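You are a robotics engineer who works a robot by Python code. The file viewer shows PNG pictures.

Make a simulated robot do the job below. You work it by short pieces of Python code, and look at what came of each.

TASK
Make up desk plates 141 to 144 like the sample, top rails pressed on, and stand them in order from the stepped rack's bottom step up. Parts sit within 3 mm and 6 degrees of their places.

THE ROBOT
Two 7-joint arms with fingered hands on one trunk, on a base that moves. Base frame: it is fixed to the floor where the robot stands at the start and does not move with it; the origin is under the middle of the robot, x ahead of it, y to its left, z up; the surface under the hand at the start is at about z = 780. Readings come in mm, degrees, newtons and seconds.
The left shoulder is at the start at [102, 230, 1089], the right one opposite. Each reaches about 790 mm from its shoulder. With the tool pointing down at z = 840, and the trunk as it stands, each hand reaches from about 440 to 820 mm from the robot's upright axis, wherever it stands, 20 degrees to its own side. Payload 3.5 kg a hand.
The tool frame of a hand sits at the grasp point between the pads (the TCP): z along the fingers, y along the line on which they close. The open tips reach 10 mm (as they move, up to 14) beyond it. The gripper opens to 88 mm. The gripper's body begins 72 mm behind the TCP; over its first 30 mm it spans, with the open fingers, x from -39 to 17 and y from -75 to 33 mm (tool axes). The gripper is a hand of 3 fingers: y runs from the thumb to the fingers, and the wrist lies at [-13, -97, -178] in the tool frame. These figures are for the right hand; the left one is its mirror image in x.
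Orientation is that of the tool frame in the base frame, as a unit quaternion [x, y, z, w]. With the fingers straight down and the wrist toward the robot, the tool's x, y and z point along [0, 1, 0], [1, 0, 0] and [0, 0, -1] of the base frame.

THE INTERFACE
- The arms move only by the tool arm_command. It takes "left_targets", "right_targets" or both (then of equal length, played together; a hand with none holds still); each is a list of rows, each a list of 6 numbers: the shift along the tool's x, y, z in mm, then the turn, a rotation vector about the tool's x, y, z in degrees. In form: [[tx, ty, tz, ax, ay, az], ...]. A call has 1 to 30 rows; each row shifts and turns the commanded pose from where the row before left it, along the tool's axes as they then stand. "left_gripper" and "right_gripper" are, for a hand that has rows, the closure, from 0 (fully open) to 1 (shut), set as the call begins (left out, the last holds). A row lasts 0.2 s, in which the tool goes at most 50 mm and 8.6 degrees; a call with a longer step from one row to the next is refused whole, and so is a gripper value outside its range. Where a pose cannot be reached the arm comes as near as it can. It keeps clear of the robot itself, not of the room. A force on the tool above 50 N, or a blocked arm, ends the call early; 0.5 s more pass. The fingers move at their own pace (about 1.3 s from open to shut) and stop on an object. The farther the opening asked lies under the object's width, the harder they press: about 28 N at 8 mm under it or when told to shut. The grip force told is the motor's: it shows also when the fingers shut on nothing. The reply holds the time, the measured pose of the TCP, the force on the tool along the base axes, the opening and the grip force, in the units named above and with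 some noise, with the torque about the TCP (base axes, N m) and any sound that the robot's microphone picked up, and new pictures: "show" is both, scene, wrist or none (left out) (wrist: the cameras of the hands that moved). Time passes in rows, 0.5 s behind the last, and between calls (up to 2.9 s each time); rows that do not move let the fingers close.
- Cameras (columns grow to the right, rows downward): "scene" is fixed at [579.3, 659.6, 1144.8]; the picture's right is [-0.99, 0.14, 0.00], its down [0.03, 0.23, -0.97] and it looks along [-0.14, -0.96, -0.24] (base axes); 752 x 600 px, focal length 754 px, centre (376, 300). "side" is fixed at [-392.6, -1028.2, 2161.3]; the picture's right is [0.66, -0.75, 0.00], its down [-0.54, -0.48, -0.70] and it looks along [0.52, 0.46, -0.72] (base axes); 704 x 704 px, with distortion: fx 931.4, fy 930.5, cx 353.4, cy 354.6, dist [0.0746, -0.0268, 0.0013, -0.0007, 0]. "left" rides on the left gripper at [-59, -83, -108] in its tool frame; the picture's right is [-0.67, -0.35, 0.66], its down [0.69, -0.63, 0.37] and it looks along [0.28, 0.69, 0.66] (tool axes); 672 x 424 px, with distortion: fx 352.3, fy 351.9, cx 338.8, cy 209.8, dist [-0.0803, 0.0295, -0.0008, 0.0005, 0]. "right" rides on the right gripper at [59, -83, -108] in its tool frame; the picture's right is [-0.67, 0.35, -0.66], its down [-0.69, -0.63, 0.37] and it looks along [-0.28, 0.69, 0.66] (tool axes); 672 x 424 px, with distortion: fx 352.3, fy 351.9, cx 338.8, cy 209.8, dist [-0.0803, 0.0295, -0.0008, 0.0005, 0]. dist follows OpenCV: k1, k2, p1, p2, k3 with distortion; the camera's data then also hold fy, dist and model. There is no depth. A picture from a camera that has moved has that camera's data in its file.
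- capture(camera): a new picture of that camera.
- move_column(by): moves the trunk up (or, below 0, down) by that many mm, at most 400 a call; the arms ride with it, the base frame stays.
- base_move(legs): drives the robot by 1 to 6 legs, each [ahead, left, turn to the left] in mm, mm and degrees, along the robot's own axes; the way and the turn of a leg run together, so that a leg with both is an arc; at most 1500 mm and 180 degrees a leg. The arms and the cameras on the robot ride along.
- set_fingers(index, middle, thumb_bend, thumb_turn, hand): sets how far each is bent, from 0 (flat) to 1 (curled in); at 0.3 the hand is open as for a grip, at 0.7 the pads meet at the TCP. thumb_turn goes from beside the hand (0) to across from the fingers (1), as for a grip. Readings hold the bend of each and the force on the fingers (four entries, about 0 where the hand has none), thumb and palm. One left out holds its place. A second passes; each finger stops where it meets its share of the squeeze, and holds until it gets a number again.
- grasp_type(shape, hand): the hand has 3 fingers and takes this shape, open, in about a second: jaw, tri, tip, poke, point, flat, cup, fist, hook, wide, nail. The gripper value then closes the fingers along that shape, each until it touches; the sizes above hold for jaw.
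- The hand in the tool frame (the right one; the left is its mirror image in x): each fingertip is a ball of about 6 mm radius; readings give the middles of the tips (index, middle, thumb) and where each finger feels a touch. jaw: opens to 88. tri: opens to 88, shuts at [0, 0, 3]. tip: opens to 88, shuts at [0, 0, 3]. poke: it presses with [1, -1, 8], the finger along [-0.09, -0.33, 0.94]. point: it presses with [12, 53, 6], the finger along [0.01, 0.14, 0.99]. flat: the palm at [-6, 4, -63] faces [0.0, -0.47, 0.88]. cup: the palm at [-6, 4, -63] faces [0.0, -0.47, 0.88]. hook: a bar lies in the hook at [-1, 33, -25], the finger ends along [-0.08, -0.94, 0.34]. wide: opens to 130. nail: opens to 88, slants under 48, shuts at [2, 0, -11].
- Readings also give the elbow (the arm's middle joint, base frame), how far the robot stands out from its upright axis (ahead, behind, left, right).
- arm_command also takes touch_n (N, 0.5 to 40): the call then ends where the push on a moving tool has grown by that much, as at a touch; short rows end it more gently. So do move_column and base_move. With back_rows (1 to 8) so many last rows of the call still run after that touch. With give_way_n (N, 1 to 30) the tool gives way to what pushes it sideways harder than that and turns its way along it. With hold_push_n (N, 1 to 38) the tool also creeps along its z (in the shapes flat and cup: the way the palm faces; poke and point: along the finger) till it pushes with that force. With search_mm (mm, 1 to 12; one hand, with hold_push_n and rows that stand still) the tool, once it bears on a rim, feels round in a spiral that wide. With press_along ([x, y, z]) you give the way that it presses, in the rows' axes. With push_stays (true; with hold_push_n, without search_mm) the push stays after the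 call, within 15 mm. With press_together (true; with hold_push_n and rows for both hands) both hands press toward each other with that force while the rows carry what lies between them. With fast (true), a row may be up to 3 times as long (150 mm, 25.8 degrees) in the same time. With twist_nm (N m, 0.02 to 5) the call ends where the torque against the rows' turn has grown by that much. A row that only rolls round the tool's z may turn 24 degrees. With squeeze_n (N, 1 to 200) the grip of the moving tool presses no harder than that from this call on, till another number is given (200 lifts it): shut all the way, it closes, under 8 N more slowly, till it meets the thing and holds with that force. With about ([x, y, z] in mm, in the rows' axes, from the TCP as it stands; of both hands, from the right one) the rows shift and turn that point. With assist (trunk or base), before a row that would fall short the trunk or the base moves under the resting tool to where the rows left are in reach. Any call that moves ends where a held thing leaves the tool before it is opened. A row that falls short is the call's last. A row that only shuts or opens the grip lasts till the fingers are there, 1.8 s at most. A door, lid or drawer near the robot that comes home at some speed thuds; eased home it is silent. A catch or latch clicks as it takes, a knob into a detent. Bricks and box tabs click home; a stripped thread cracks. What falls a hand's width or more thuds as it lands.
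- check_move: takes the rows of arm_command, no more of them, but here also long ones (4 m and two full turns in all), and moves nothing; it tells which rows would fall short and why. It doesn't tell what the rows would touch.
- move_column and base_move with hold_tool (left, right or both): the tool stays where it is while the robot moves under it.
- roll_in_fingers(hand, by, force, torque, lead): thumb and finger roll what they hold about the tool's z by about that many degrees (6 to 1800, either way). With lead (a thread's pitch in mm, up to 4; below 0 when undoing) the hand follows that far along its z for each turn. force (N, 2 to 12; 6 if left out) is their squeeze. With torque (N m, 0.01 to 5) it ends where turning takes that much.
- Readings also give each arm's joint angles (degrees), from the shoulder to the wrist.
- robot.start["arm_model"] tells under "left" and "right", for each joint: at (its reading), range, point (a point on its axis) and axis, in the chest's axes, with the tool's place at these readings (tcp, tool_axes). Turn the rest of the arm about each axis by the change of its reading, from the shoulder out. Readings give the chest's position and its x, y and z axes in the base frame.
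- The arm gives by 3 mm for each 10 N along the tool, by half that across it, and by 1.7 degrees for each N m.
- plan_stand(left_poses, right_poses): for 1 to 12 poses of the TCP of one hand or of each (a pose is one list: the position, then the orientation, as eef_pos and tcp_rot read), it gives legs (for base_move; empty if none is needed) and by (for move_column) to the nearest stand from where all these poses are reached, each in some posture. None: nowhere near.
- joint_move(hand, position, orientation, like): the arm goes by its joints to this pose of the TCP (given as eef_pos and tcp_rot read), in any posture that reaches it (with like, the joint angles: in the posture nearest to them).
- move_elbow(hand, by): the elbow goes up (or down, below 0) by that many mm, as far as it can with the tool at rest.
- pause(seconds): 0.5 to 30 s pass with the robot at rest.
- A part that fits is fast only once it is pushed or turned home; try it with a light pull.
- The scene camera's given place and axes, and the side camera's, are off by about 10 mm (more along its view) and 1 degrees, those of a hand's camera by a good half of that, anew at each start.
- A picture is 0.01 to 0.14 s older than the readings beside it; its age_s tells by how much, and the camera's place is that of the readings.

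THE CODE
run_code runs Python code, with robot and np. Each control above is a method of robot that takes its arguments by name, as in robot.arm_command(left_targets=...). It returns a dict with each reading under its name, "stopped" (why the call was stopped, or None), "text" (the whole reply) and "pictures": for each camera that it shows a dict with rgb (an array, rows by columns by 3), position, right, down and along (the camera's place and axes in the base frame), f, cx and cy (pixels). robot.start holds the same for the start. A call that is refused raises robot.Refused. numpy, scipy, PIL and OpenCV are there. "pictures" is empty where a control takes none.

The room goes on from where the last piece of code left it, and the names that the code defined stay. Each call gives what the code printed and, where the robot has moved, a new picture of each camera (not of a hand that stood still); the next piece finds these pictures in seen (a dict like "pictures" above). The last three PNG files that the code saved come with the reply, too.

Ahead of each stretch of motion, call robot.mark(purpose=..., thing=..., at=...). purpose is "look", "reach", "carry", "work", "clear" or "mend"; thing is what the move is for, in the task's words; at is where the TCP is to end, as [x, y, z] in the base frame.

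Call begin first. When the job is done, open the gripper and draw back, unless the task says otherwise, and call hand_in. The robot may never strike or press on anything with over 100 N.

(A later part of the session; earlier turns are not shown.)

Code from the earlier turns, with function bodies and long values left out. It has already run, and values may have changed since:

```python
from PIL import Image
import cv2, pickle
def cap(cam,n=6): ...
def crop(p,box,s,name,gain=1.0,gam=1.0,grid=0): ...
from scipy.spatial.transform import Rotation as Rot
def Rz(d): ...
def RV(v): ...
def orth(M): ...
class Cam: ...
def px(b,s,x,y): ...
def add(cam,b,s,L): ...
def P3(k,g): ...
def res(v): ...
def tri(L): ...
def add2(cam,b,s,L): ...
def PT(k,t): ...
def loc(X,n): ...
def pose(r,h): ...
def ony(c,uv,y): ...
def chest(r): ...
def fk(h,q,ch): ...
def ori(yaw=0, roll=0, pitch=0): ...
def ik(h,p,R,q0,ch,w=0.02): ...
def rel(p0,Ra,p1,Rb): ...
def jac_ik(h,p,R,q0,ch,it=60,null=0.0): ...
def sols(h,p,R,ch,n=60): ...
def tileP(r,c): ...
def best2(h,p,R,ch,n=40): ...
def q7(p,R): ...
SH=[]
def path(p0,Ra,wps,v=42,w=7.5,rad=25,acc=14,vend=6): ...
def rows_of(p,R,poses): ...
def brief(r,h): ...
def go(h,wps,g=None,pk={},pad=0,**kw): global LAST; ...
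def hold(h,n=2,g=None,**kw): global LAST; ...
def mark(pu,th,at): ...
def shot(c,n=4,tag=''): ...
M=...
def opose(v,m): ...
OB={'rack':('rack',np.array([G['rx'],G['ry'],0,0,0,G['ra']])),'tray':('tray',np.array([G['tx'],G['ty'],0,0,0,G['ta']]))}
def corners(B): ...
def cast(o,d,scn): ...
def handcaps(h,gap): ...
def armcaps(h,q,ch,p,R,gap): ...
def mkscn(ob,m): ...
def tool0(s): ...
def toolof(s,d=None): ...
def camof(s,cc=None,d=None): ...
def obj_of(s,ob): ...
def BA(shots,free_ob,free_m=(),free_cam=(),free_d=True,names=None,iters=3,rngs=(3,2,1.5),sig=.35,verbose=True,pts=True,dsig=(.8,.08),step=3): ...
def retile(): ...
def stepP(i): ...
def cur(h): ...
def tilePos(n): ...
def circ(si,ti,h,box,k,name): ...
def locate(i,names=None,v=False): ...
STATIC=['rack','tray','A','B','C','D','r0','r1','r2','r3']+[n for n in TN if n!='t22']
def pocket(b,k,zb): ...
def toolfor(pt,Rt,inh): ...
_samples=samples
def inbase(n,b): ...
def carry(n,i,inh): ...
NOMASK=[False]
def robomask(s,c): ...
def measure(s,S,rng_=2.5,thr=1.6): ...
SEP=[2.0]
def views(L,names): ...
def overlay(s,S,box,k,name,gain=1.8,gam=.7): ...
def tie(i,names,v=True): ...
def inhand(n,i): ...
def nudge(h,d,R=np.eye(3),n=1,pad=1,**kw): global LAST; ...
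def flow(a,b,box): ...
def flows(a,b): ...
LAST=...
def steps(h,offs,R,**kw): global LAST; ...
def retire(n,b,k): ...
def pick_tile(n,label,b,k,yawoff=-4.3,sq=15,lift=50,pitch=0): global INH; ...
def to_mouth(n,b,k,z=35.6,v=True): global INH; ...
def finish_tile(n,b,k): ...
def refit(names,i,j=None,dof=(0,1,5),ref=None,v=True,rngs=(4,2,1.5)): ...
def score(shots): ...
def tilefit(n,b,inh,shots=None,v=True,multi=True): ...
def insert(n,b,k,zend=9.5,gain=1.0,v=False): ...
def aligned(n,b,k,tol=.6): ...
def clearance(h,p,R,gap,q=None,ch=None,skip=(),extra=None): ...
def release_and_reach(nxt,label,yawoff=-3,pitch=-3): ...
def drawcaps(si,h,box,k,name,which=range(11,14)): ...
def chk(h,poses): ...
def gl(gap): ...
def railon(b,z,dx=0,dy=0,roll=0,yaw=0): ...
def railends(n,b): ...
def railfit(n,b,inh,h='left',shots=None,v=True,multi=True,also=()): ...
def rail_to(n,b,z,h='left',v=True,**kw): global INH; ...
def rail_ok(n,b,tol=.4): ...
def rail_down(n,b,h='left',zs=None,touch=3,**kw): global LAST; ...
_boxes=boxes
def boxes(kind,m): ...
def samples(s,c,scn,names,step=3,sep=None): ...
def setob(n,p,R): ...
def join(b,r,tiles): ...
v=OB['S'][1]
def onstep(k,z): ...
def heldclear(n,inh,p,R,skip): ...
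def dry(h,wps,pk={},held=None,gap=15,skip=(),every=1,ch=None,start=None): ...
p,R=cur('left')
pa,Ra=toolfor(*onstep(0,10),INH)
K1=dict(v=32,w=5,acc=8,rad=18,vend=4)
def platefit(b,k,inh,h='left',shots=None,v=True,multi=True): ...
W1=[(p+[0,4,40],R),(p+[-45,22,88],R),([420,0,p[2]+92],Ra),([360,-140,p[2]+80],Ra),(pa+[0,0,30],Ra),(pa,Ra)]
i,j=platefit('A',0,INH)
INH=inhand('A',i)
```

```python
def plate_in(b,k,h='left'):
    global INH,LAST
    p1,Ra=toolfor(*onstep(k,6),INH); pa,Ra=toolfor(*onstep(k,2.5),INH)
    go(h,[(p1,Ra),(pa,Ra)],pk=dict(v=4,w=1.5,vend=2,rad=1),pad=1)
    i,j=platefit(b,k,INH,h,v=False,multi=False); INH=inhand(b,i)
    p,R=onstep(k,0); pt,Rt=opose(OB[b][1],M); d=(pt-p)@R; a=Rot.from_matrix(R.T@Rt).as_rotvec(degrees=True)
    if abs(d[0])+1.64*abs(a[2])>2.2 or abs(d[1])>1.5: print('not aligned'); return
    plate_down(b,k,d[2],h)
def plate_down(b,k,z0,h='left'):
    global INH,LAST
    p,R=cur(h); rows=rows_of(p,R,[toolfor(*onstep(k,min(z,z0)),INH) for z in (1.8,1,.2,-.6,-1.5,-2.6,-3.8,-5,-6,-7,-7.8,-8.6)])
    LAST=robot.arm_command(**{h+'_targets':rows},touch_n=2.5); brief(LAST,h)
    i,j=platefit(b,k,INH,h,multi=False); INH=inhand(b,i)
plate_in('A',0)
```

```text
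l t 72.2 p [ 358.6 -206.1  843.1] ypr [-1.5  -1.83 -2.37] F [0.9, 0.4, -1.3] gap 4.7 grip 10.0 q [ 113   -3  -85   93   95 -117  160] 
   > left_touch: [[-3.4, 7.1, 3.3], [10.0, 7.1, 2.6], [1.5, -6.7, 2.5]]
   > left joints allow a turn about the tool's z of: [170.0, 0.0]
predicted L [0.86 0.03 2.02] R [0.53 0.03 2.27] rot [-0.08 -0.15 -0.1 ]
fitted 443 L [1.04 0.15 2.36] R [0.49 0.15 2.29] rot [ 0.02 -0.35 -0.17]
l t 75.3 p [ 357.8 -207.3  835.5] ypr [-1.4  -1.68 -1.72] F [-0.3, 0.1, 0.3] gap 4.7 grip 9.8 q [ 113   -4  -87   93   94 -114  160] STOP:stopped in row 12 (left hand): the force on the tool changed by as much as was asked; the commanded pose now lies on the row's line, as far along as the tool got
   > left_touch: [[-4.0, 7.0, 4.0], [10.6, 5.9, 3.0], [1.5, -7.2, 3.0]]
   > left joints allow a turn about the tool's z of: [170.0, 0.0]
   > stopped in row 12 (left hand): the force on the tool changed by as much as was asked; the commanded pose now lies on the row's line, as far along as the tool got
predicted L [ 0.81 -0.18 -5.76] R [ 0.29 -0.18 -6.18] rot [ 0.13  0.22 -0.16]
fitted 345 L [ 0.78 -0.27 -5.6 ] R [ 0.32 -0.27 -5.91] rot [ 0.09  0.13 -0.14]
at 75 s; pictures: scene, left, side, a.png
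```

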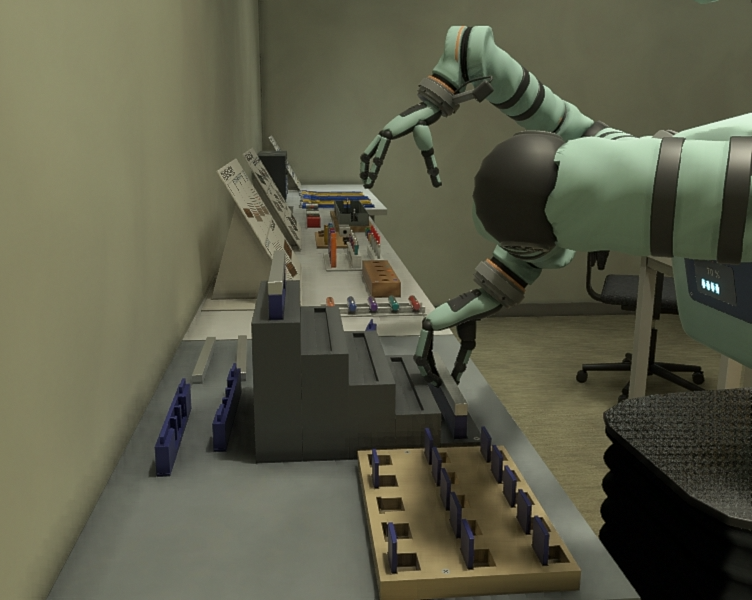

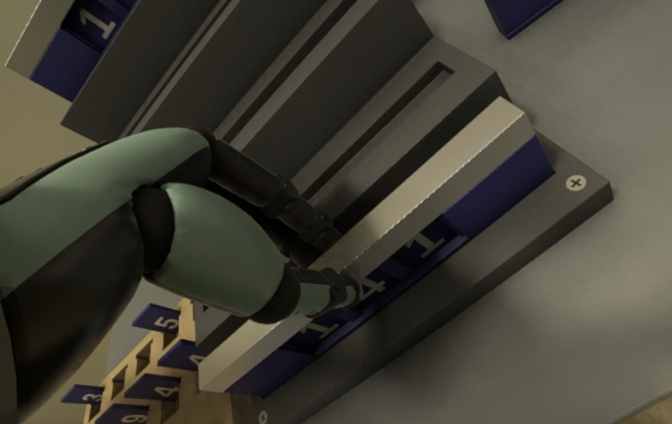

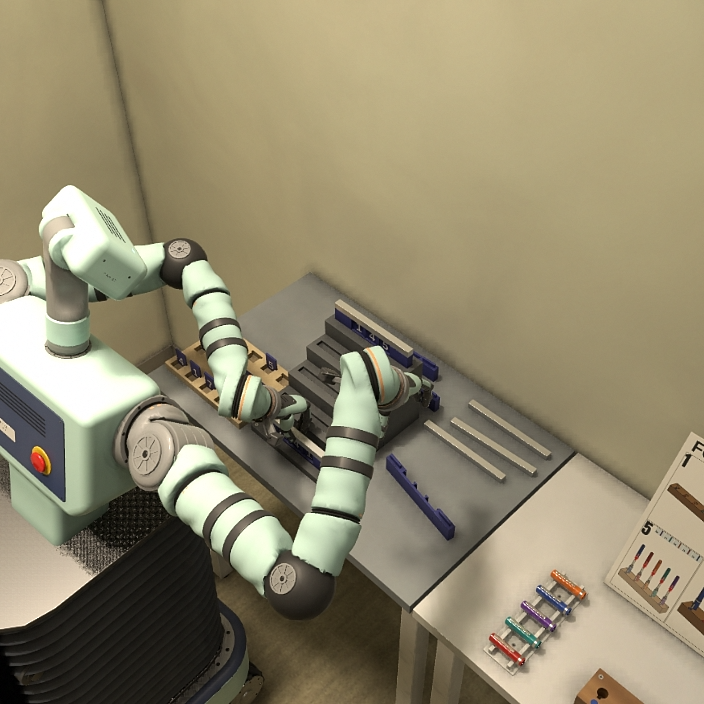

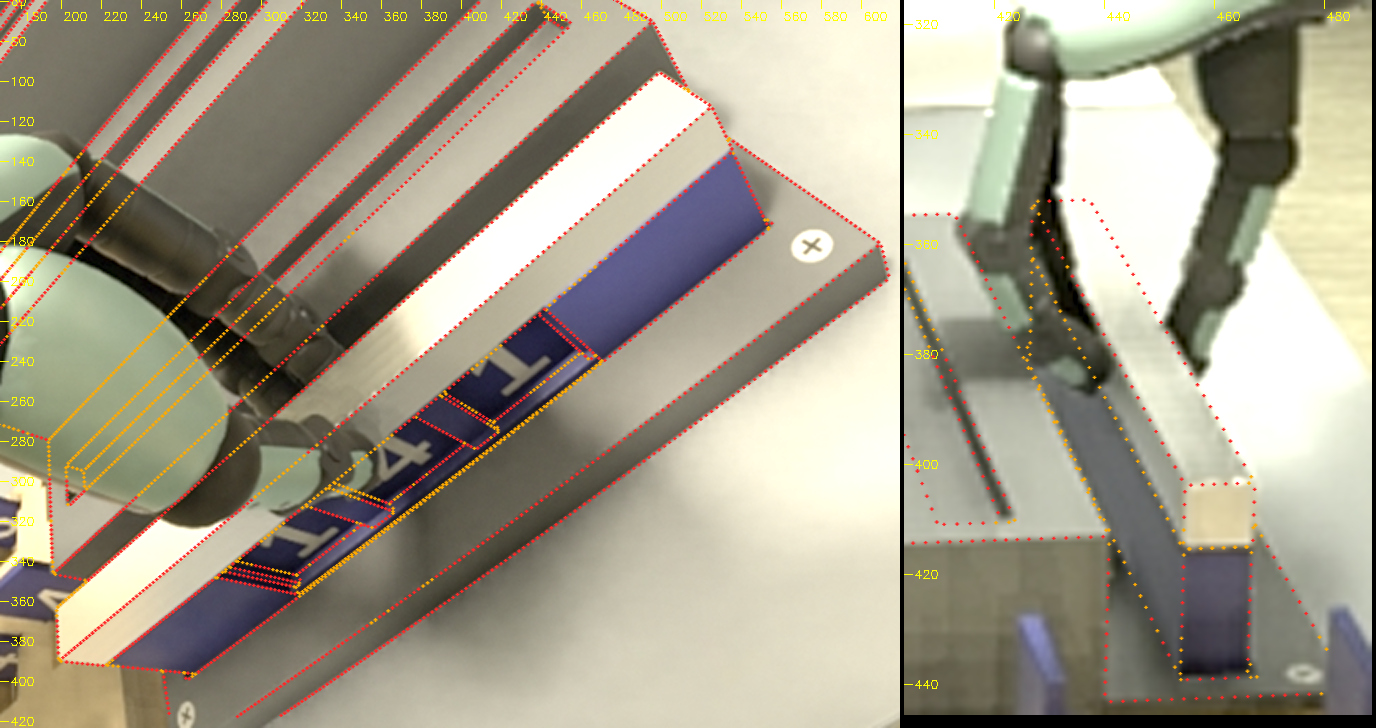

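```python
p,R=cur('left'); mark('clear','desk plate 141',p+[0,0,60])
hold('left',1,g=gl(23))
go('left',[(p+[-1,0,30],R),(p+[0,10,65],R)],pk=dict(v=25,acc=8,vend=8))
i=shot('left'); j=shot('scene'); locate(i)
BA([i,j],{'A':list(range(6))},free_d=False,names=['A','rA'],pts=False,rngs=(2,1.5,1.2),step=2,verbose=False)
def onrack(b,k):
    p,R=onstep(k,0); pt,Rt=opose(OB[b][1],M); print(b,'on step',k,(pt-p)@R,Rot.from_matrix(R.T@Rt).as_rotvec(degrees=True))
onrack('A',0); onrack('S',4); STATIC+=['A','rA']
for n in ['t00','t01','t03','t04','t10','t11','t13','t14','t24']:
    t=tilePos(n); Rg=ori(-4,0,-3); print(n,chk('left',[([400,-60,900],Rg),(t+[0,0,55],Rg),(t+[0,0,-1],Rg)])[:210])
print(LAST['trunk travel left (down, up)'],LAST['chest position'],LAST['chest axes'])
```

```text
l t 76.8 p [ 357.4 -207.   835.7] ypr [-1.4  -1.68 -1.72] F [-0.7, 1.5, 1.5] gap 24.2 grip 0.1 q [ 113   -4  -87   93   94 -114  160] 
   > left_mean force: [-0.28, 0.15, 0.14]
   > left_touch: [-, [9.3, 25.7, 3.7], -]
   > right_mean force: [0.01, 0.07, -0.04]
   > left joints allow a turn about the tool's z of: [170.0, 0.0]
l t 78.3 p [ 356.7 -199.3  897.7] ypr [-1.4  -1.68 -1.72] F [0.8, 0.1, -0.6] gap 24.0 grip 0.0 q [ 119    1  -80   97  103 -120  161] 
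   > left joints allow a turn about the tool's z of: [180.0, 0.0]
A on step 0 [ 0.77 -0.18 -5.82] [ 0.16 -0.45 -0.04]
S on step 4 [-0.1  -0.43 -6.05] [ 0.    0.   -0.02]
t00 every row is in reach
t01 left hand would fall short: row 3 (row 3: joint 7 at its end (1 is at the shoulder); short by 15.0 mm and 0.0 degrees; another posture of the arm reaches the last pose; with assist the robot looks for a place f
t03 left hand would fall short: row 2, 3 (row 2: joint 4 at its end (1 is at the shoulder); short by 44.0 mm and 0.0 degrees; the last pose is in reach with the trunk moved by 50.0 mm; with assist the robot looks f
t04 left hand would fall short: row 2, 3 (row 2: joint 4, 7 at its end (1 is at the shoulder); short by 81.0 mm and 0.0 degrees; the last pose is in reach with the trunk moved by 50.0 mm; with assist the robot look
t10 every row is in reach
t11 every row is in reach
t13 every row is in reach
t14 every row is in reach
t24 every row is in reach
[-152.0, 302.0] [45.0, -2.5, 1069.8] [[0.9707, 0.0006, -0.2402], [0.0, 1.0, 0.0024], [0.2402, -0.0024, 0.9707]]
at 78 s; pictures: scene, left, side
```

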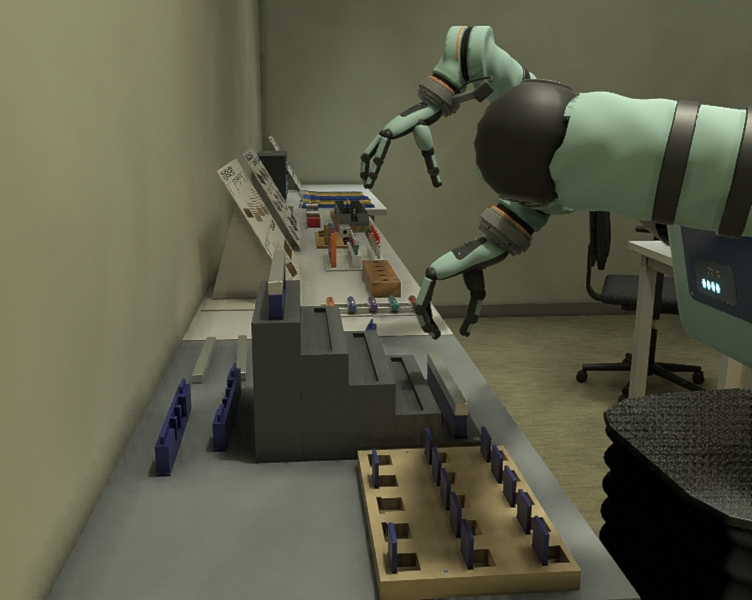

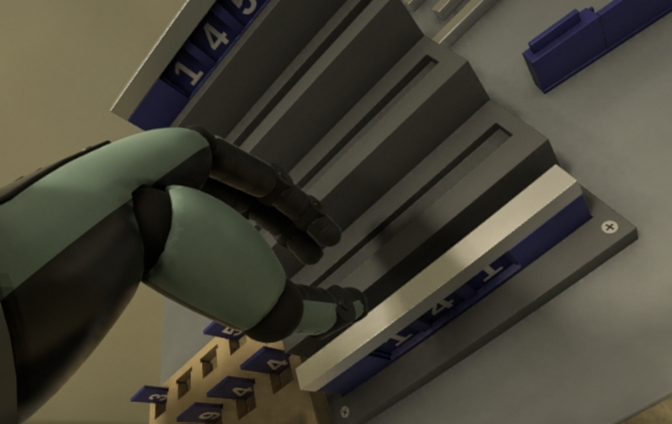

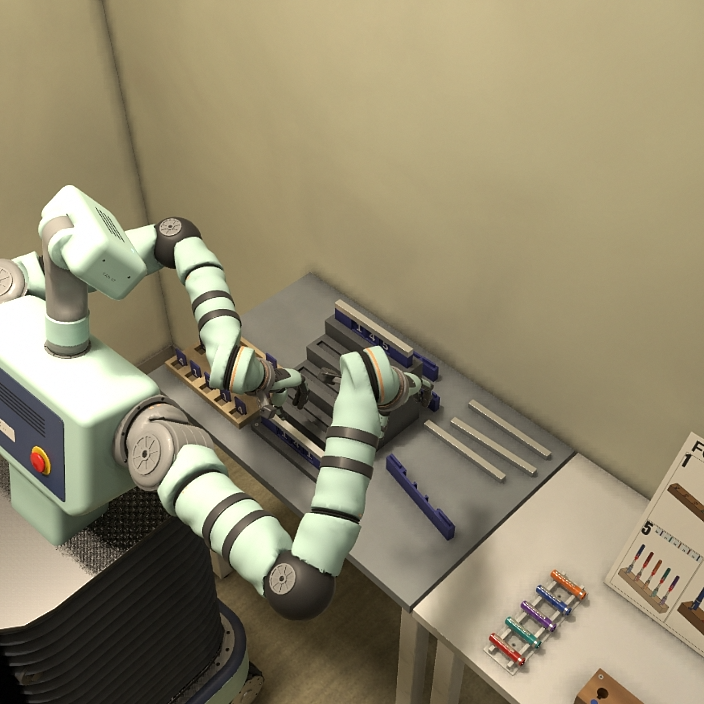

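```python
def graspon(b,yl,zl,yaw,roll,pitch=0):
    p,R=opose(OB[b][1],M); Rg=ori(OB[b][1][5]+yaw,0,pitch); Rg=Rg@RV([0,-roll,0])
    return p+R@[0,yl,zl]-Rg@[1.5 if roll>=0 else -1.5,0,3.2],Rg
print(graspon('B',66,20,0,50)[1][:,2],ori(-2,50)[:,2])
for yl in (60,68,76):
    for roll in (40,45,50,55):
        p,R=graspon('B',yl,20,0,roll); print(yl,roll,*clearance('left',p,R,30,q=[99,25,-89,70,74,-72,100],skip=['B']))
```

```text
[-0.03 -0.77 -0.64] [-0.03 -0.77 -0.64]
60 40 [(-2.8, 'rack', 12), (1.3, 'wall', 5), (7.9, 'table', 4)] [ 89  15 -76  48  73 -31  82] 0.0
60 45 [(1.3, 'wall', 5), (7.5, 'table', 4), (8.3, 'rack', 12)] [ 88  16 -77  49  74 -25  80] 0.0
60 50 [(1.3, 'wall', 5), (7.1, 'table', 4), (19.4, 'rack', 12)] [ 87  17 -77  49  77 -19  77] 0.0
60 55 [(1.3, 'wall', 5), (6.7, 'table', 4), (24.9, 'C', 8)] [ 87  18 -82  49  86 -11  70] 0.2
68 40 [(1.4, 'wall', 5), (5.0, 'rack', 12), (7.9, 'table', 4)] [ 89  17 -77  50  72 -31  83] 0.0
68 45 [(1.4, 'wall', 5), (7.5, 'table', 4), (16.3, 'rack', 12)] [ 87  18 -77  51  73 -25  81] 0.0
68 50 [(1.5, 'wall', 5), (7.1, 'table', 4), (27.3, 'rack', 12)] [ 86  19 -78  51  77 -19  77] 0.0
68 55 [(1.5, 'wall', 5), (6.7, 'table', 4), (30.4, 'C', 8)] [ 87  19 -82  50  85 -11  71] 0.2
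76 40 [(1.6, 'wall', 5), (7.9, 'table', 4), (12.9, 'rack', 12)] [ 89  18 -77  52  72 -31  83] 0.0
76 45 [(1.6, 'wall', 5), (7.5, 'table', 4), (24.2, 'rack', 12)] [ 87  19 -77  52  73 -25  81] 0.0
76 50 [(1.6, 'wall', 5), (7.1, 'table', 4), (35.3, 'rack', 12)] [ 86  20 -78  52  77 -19  77] 0.0
76 55 [(1.6, 'wall', 5), (6.7, 'table', 4), (36.6, 'C', 8)] [ 86  21 -82  52  85 -10  71] 0.2
at 78 s; pictures: none, as the robot has not moved
```

```python
def drawcaps2(si,ti,box,k):
    s=SH[si]; c=camof(s); a=crop(s,box,k,None,1.8,.7,20); p,R=toolof(SH[ti]); C=handcaps(SH[ti]['cam'],s['rd'][SH[ti]['cam']+'_finger_gap'])
    for w in range(11):
        X=p+R@C[w][0]; x,y=(c.proj(X)-box[:2]+.5)*k; cv2.circle(a,(int(x),int(y)),int(k*c.fx*C[w][2]/((X-c.t)@c.R[:,2])),(255,0,0),1)
    return a
a=np.hstack([drawcaps2(47,46,(125,390,245,510),5),drawcaps2(49,48,(135,410,255,530),5)]); Image.fromarray(a).save('a.png')
ims=[]
for k,box in ((46,(170,0,450,260)),(10,(270,0,550,260))):
    s=SH[k]; a=crop(s,box,2.3,None,1.8,.7,20); ys=np.arange(-250,140,8.)
    for off,col in ((0,(255,0,0)),(10,(0,0,255))):
        for uv in camof(s).proj(np.c_[708+off+(ys+595)*.053,ys,ys*0+M['zt']]):
            x,y=(uv-box[:2]+.5)*2.3; cv2.circle(a,(int(x),int(y)),1,col,-1)
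    ims.append(a)
Image.fromarray(np.hstack(ims)).save('b.png')
```

```text
at 78 s; pictures: a.png, b.png
```

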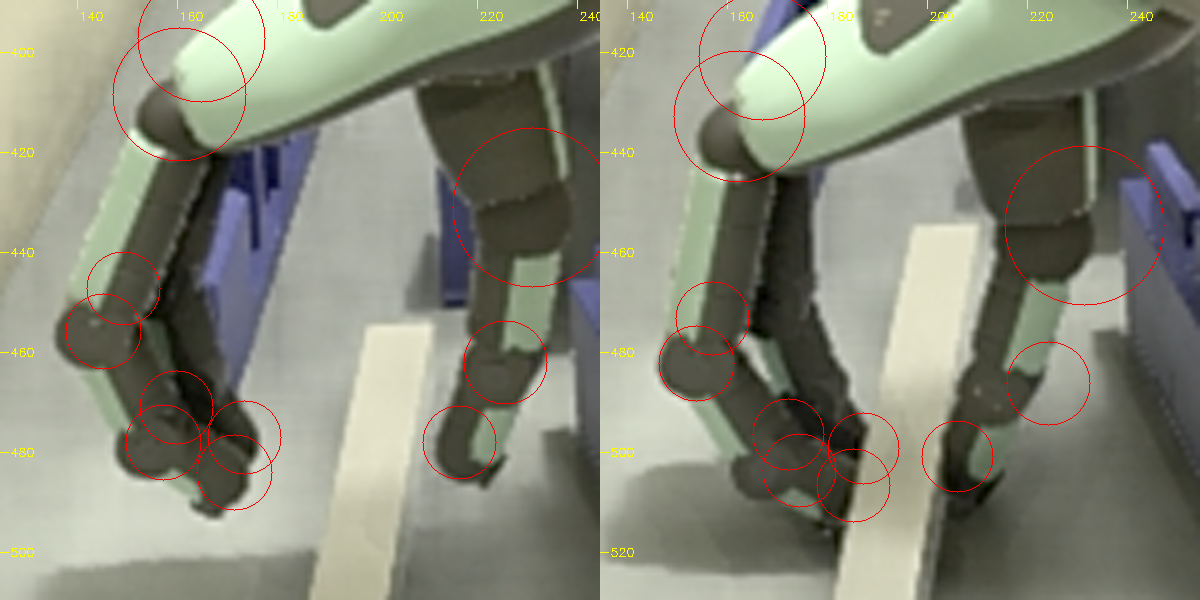

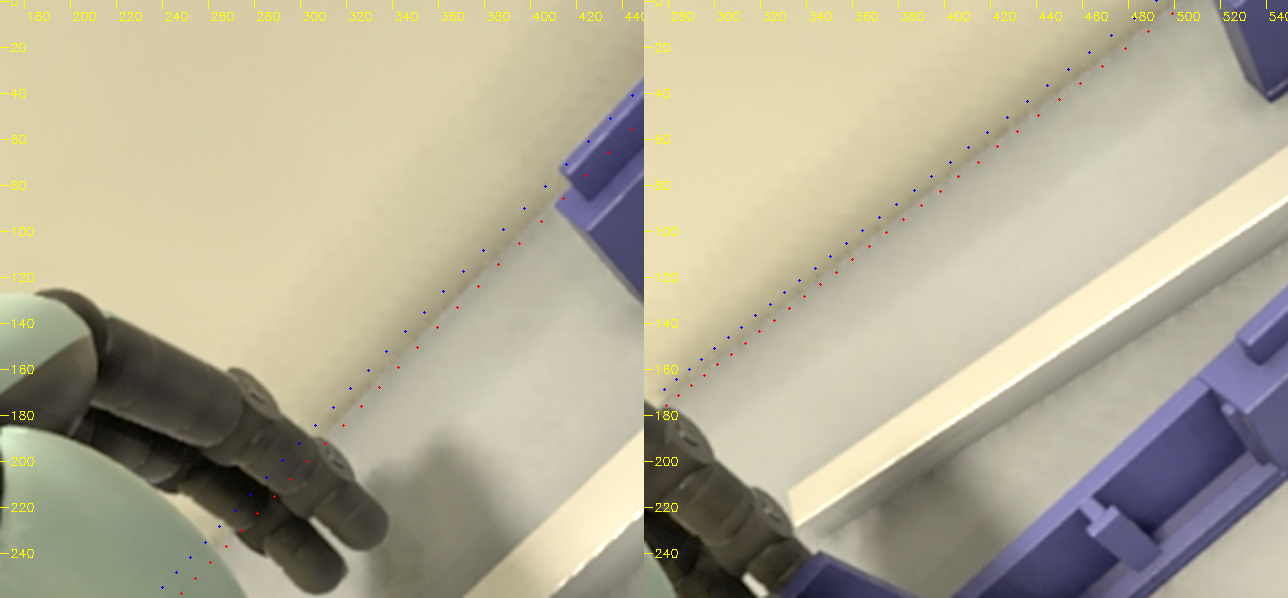

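```python
def graspon(b,yl,zl,yaw,roll,pitch=-3,h='left'):
    p,R=opose(OB[b][1],M); Rg=ori(OB[b][1][5]+yaw,roll,pitch)
    return p+R@[0,yl,zl]-Rg@[1.5 if h=='left' else -1.5,0,3.2],Rg
pg,Rg=graspon('B',68,20,0,48); pre=pg-50*Rg[:,2]; print(pg,pre)
p,R=cur('left')
W=[([420,-50,935],ori(-3,10,-3)),([600,10,905],ori(-2,36,-3)),(pre-25*Rg[:,2],Rg),(pre,Rg)]; K=dict(v=42,w=7,acc=12,rad=30,vend=5)
dry('left',W+[(pg,Rg)],K,gap=22,skip=['B'])
```

```text
[ 682.52 -121.77  801.39] [681.17 -84.6  834.81]
rows 17 arm (4.7, 'wall', 1, 16) held (1000000000.0,) end q [ 81  17 -66  54  58 -27  87] 0.0
every row is in reach
at 78 s; pictures: scene, side
```

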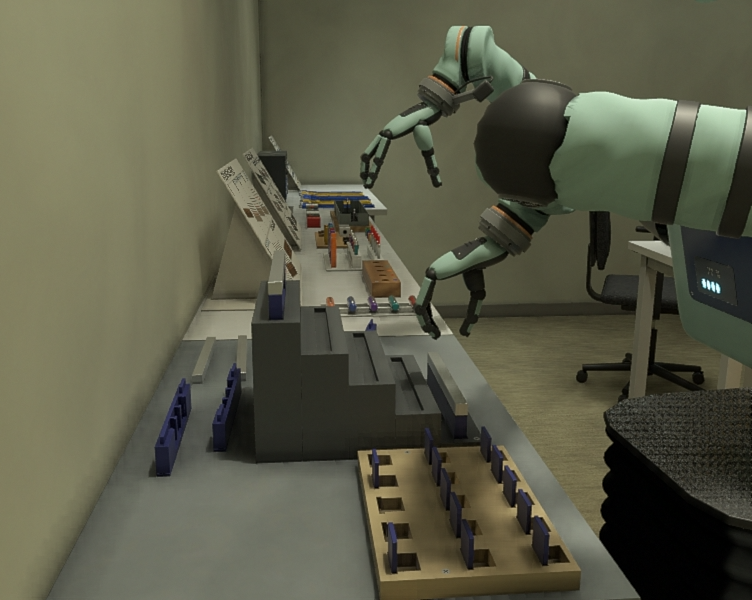

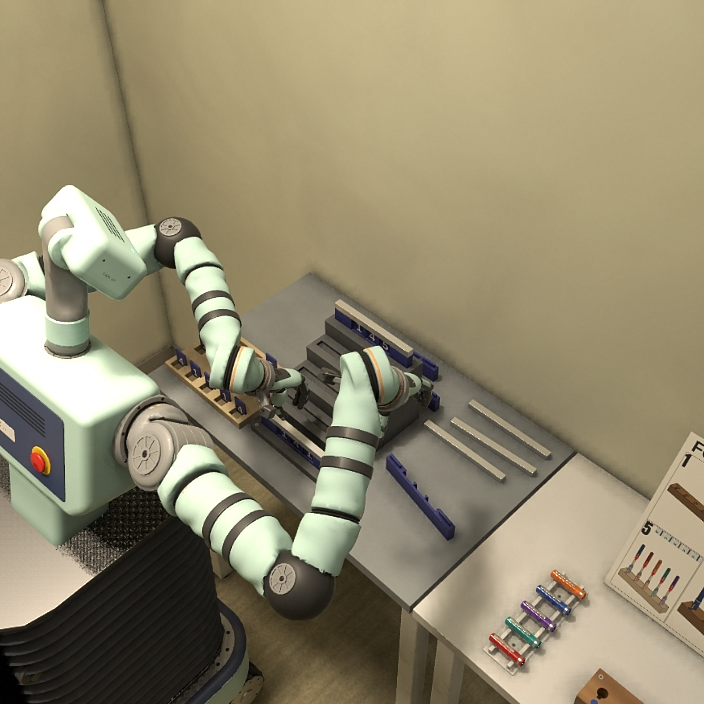

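```python
mark('reach','plate base',pg)
go('left',W,pk=K)
i=shot('left'); j=shot('scene'); locate(i,v=True); print(toolof(SH[i])[0]-pre,LAST['left_elbow'])
refit(['B'],i,j)
views([(i,(200,60,672,424),2),(j,(110,330,260,500),4.2)],['B','C','rack'])
```

```text
l t 82.1 p [682.1 -81.  833.9] ypr [ -1.67 -47.95  -2.96] F [-0.6, 0.2, 0.7] gap 24.0 grip 0.1 q [ 77  26 -58  67  59 -36  87] 
   > left joints allow a turn about the tool's z of: [10.0, -70.0]
72 left 685 med|e| 0.16 [ 0.62  1.41 -0.27 -0.01 -0.08  0.09]
[ 1.01  4.27 -1.68] [382.2, 272.4, 954.6]
B [ 680.26 -191.08    0.      0.      0.     -1.89]
at 82 s; pictures: scene, left, side, a.png
```

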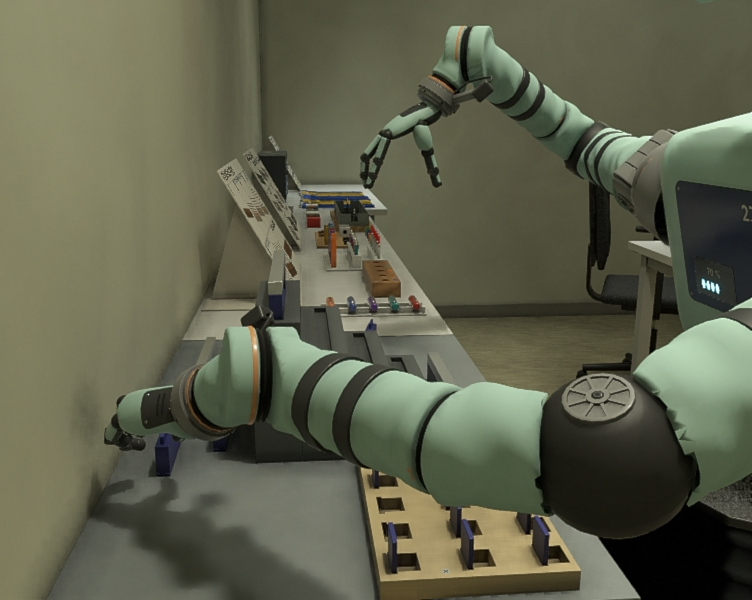

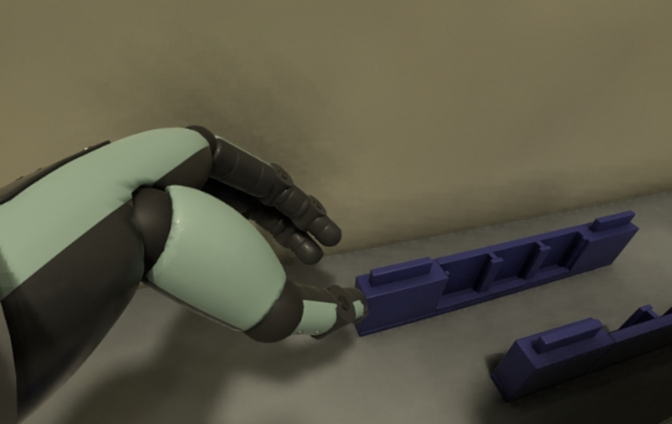

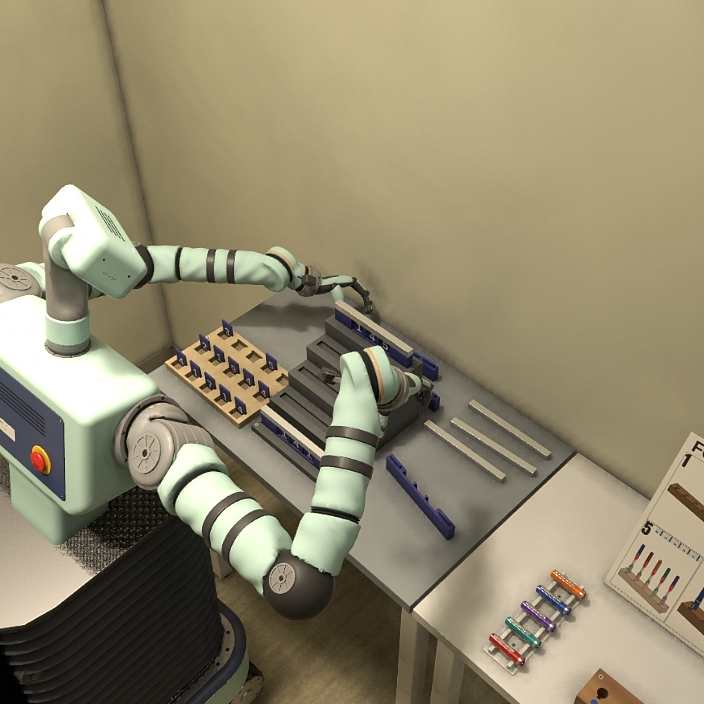

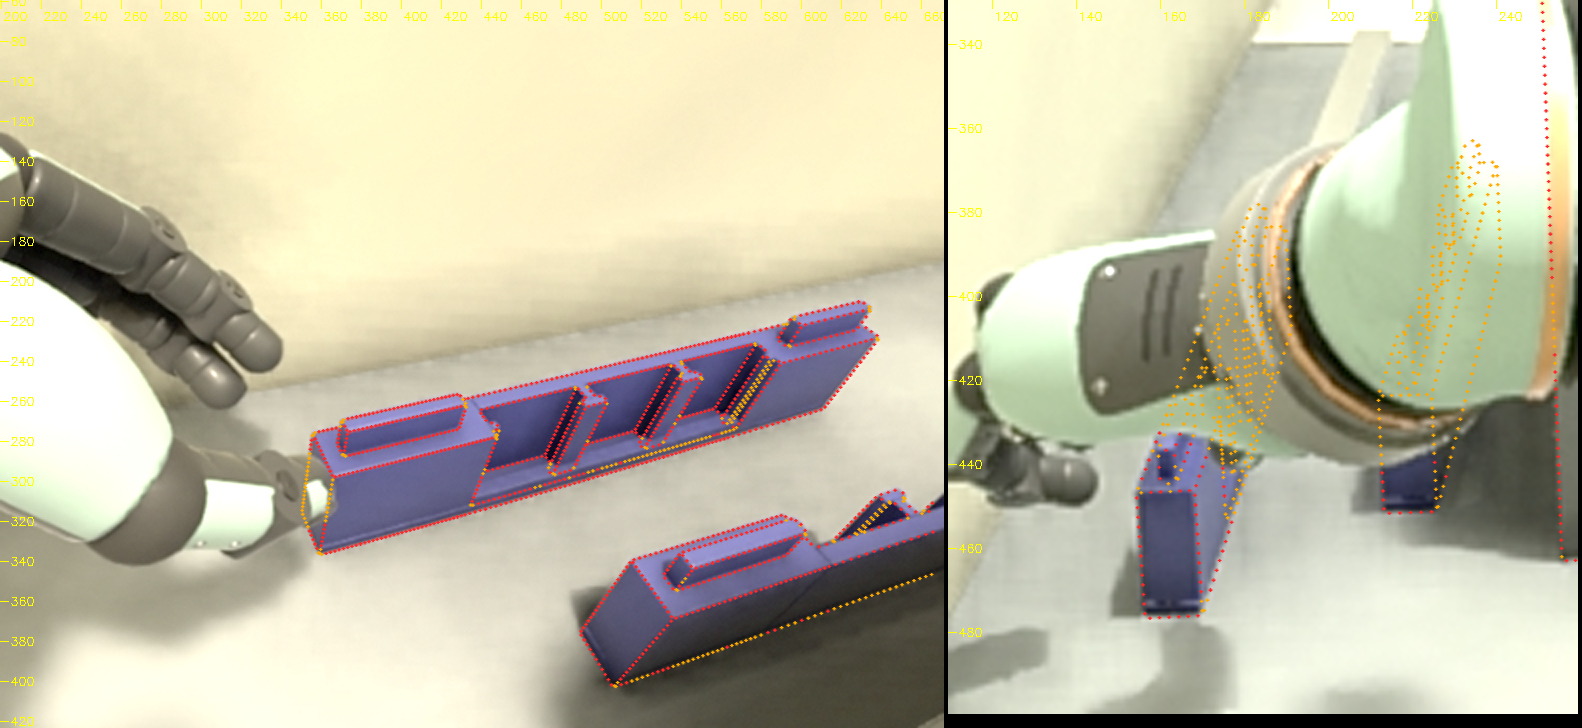

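```python
pg,Rg=graspon('B',68,20,0,48)
go('left',[(pg,Rg)],pk=dict(v=12,acc=6,vend=3))
print('force',LAST['left_force'])
if np.linalg.norm(LAST['left_force'])<3:
    hold('left',1,g=1.0,squeeze_n=14); print(LAST['left_fingertips'],LAST['left_finger forces'])
    STATIC.remove('B'); i=shot('left'); locate(i); refit(['B'],i,dof=range(6),rngs=(6,4,2,1.5)); INH=inhand('B',i)
    mark('carry','plate base',[548,88,pg[2]])
    p,R=cur('left'); go('left',[(p+[0,1,12],R),(p+[0,25,20],R)],pk=dict(v=12,acc=5,vend=5,rad=5))
    i=shot('left'); j=shot('scene'); carry('B',i,INH); locate(i); carry('B',i,INH); print('pred',OB['B'][1]); refit(['B'],i,j,dof=range(6),rngs=(8,5,3,2,1.5))
    views([(i,(200,60,672,424),2)],['B','C','rack'])
```

```text
l t 83.8 p [ 682.3 -120.9  802.1] ypr [ -1.62 -47.88  -2.85] F [-0.1, 0.2, 0.8] gap 24.0 grip 0.1 q [ 78  16 -59  56  56 -32  84] 
   > left joints allow a turn about the tool's z of: [10.0, -60.0]
force [-0.1, 0.2, 0.8]
l t 84.9 p [ 681.8 -121.4  801.9] ypr [ -1.62 -47.88  -2.85] F [-1.1, 0.0, -0.2] gap 10.0 grip 13.3 q [ 78  16 -59  56  56 -32  84] 
   > left_mean force: [-0.02, 0.16, 0.25]
   > left_touch: [[-4.9, 5.9, 3.1], [9.1, 6.6, 2.7], [0.6, -7.0, 3.8]]
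   > right_mean force: [0.07, -0.06, -0.05]
   > left joints allow a turn about the tool's z of: [10.0, -60.0]
[[-5.1, 10.2, 2.9], [8.5, 10.1, 2.9], [0.1, -11.9, 1.3]] [4.1, 2.8, 0.1, 0.0, 6.9, 0.0]
B [ 679.95 -191.22   -0.07    0.12    1.1    -1.55]
l t 86.5 p [681.7 -97.4 822.9] ypr [ -1.79 -47.95  -2.84] F [-0.2, -0.3, -1.0] gap 8.5 grip 13.8 q [ 77  22 -58  63  58 -35  86] 
   > left_touch: [[-6.3, 5.7, 2.7], [9.7, 5.5, 2.8], [0.2, -7.8, 3.5]]
   > left joints allow a turn about the tool's z of: [10.0, -70.0]
pred [ 680.2  -166.11   20.31    0.21    1.14   -1.6 ]
B [ 682.04 -168.12   14.94    1.3     3.77   -1.65]
at 87 s; pictures: scene, left, side, a.png
```

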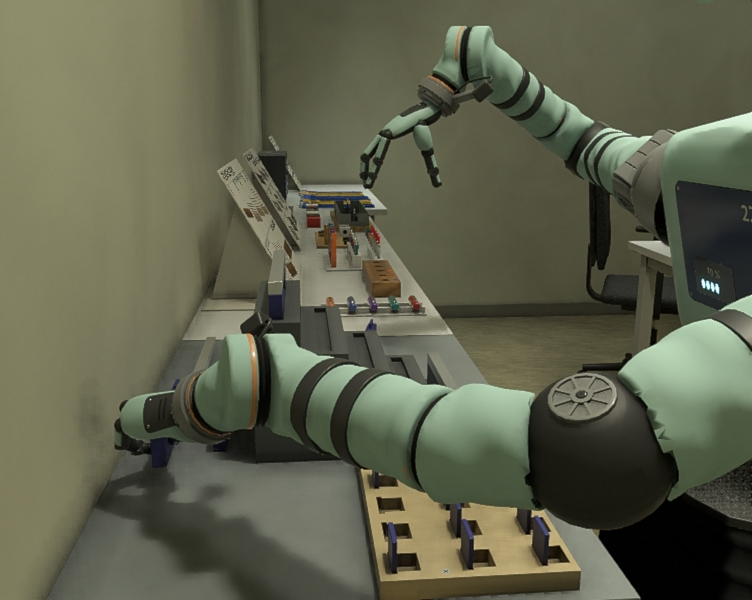

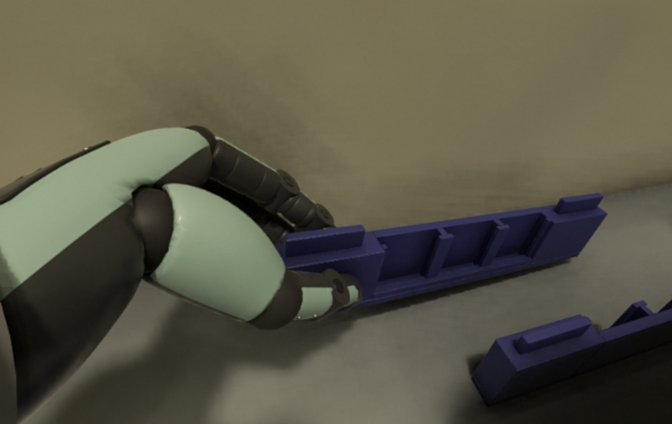

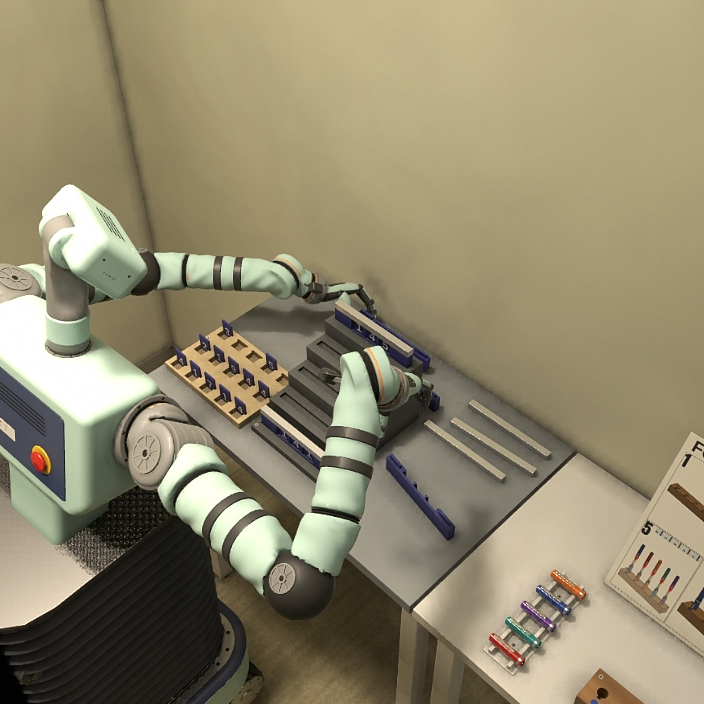

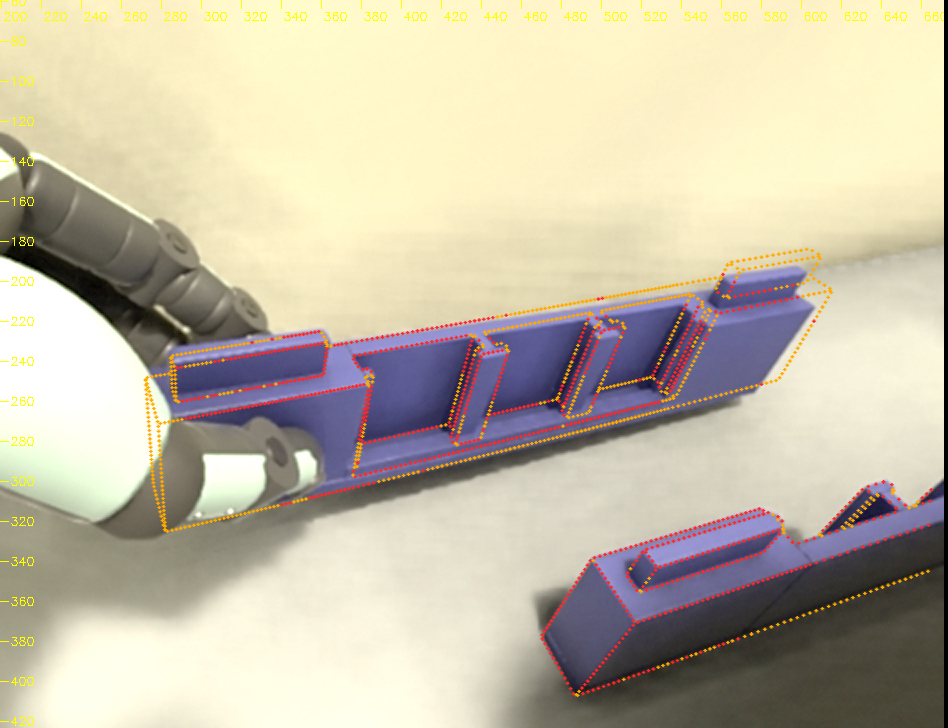

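```python
def heldfit(n,shots,inh,rots,names=None,rngs=(6,4,2,1.5,1.2)):
    i=shots[0]; out=[]; pt=toolof(SH[i])[0]
    for rv in rots:
        carry(n,i,inh); p,R=opose(OB[n][1],M); D_=R@RV(rv)@R.T; setob(n,pt+D_@(p-pt),D_@R)
        BA(shots,{n:list(range(6))},free_d=False,names=names or [n],pts=False,rngs=rngs,iters=len(rngs),step=3,verbose=False)
        out.append((score([k for k in shots if 'S' in SH[k]]),OB[n][1].copy()))
    out.sort(key=lambda x:-x[0]); OB[n][1][:]=out[0][1]
    p,R=opose(OB[n][1],M); print(n,[round(x[0]) for x in out[:4]],OB[n][1],'end heights',(p+R@[0,94,0])[2]-M['zt'],(p+R@[0,-94,0])[2]-M['zt'])
heldfit('B',[i],INH,[[a,0,c] for a in (2,4,6,8) for c in (-2,0,2)])
views([(i,(200,150,672,424),2)],['B'])
```

```text
B [404, 404, 404, 404] [ 681.54 -164.12   15.19    4.94    1.21   -0.33] end heights 23.290795235491032 7.0915673009315014
at 87 s; pictures: a.png
```

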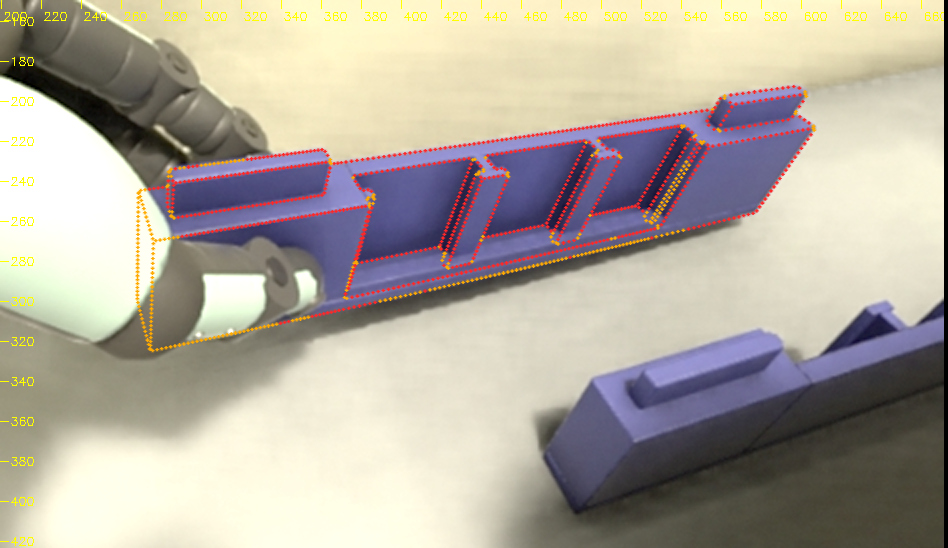

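```python
INH=inhand('B',i); SPOT=np.array([552.,30.]); SY=8.
def flat(xy,yaw,z,roll=0): return np.array([xy[0],xy[1],M['zt']+z]),Rz(yaw)@RV([roll,0,0])
W=[toolfor(*flat((679,-110),-1,30),INH),toolfor(*flat((655,10),2,34),INH),toolfor(*flat(SPOT+[10,3],SY,30),INH),toolfor(*flat(SPOT,SY,16),INH)]; K=dict(v=30,w=4,acc=8,rad=25,vend=4)
dry('left',W,K,'B',gap=12,skip=['B'])
go('left',W,pk=K,pad=1)
i=shot('left'); j=shot('scene'); carry('B',i,INH); locate(i,v=True)
heldfit('B',[i,j],INH,[[a,0,c] for a in (0,2,4) for c in (-2,0,2)]); INH=inhand('B',i)
views([(i,(200,100,672,424),2)],['B','rack','C'])
```

```text
rows 14 arm (8.6, 'wall', 1, 0) held (28.4, 'C', 5) end q [ 38  53 -38 116  40 -43 105] 0.0
every row is in reach
l t 89.6 p [542.5  99.  819.6] ypr [  5.02 -52.97  -4.84] F [0.3, 0.1, -0.4] gap 9.5 grip 14.0 q [ 39  55 -39 117  40 -43 107] 
   > left_touch: [[-3.6, 5.9, 3.0], [8.3, 6.1, 3.6], [0.9, -8.1, 1.8]]
   > left joints allow a turn about the tool's z of: [330.0, -60.0]
77 left 185 med|e| 0.12 [-0.51  0.94  0.46  0.04 -0.03  0.22]
B [480, 300, 297, 210] [551.19  33.8   10.03   6.05   0.76   7.66] end heights 19.932685076332973 0.11913897658496353
at 90 s; pictures: scene, left, side, a.png
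```

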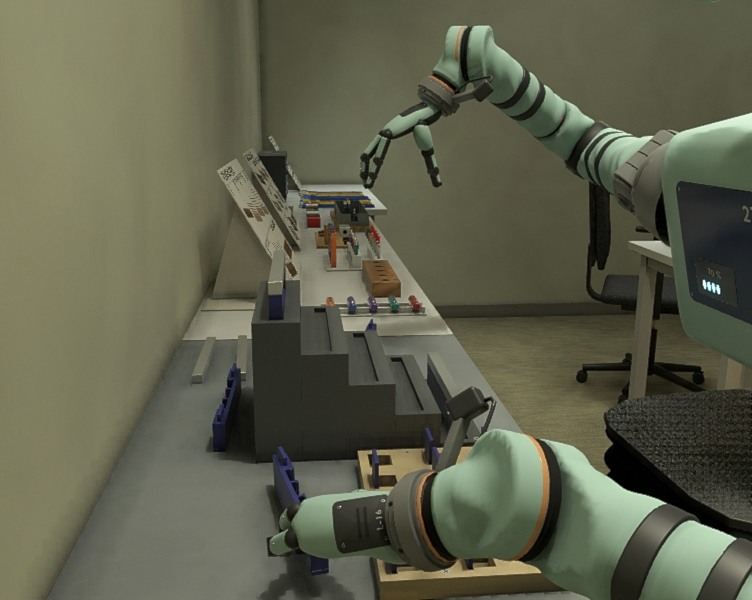

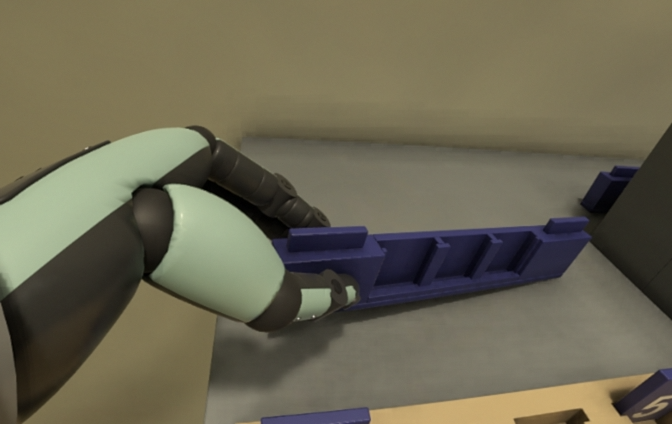

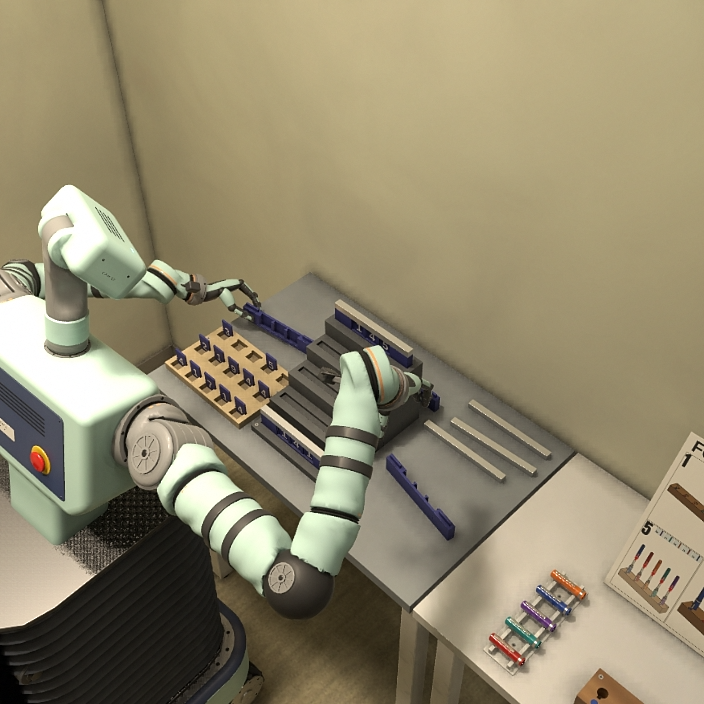

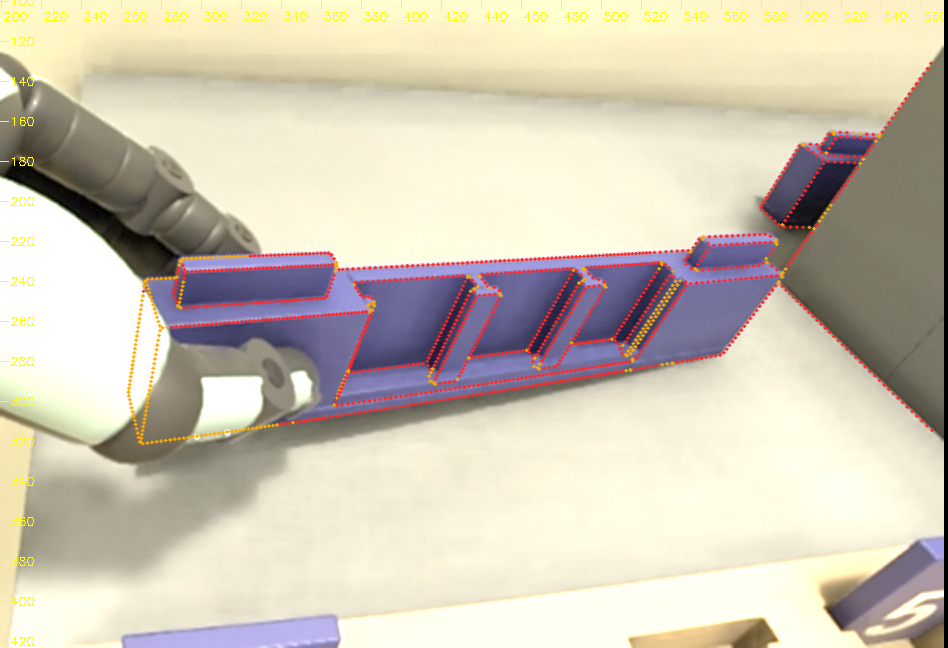

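```python
p,R=cur('left'); print(clearance('left',p-[0,0,18],R,24,skip=['B']))
steps('left',[[0,z*.03,-z] for z in (3,7,11,14,15.5,16.5,17.3,18,18.7,19.4)],np.eye(3),touch_n=2.5)
i=shot('left'); j=shot('scene'); carry('B',i,INH); locate(i)
heldfit('B',[i,j],INH,[[a,0,0] for a in (-6,-5,-4)])
```

```text
([(4.5, 't24', 10), (6.9, 'table', 4), (15.3, 'tray', 9)], array([ 37,  53, -39, 115,  37, -40, 105]), 0.0)
l t 91.9 p [541.6  98.1 802.1] ypr [  4.9  -52.93  -4.9 ] F [0.6, 0.4, -0.1] gap 9.8 grip 13.7 q [ 37  53 -39 115  38 -40 105] STOP:stopped in row 9 (left hand): the force on the tool changed by as much as was asked; the commanded pose now lies on the row's line, as far along as the tool got
   > left_touch: [[-4.3, 6.4, 2.9], [7.8, 6.1, 3.0], [1.2, -7.9, 1.6]]
   > left joints allow a turn about the tool's z of: [330.0, -70.0]
   > stopped in row 9 (left hand): the force on the tool changed by as much as was asked; the commanded pose now lies on the row's line, as far along as the tool got
B [550, 550, 550] [549.06  31.48   0.18   0.1   -0.11   6.13] end heights 0.3404808739227292 0.009760447362054947
at 92 s; pictures: scene, left, side
```

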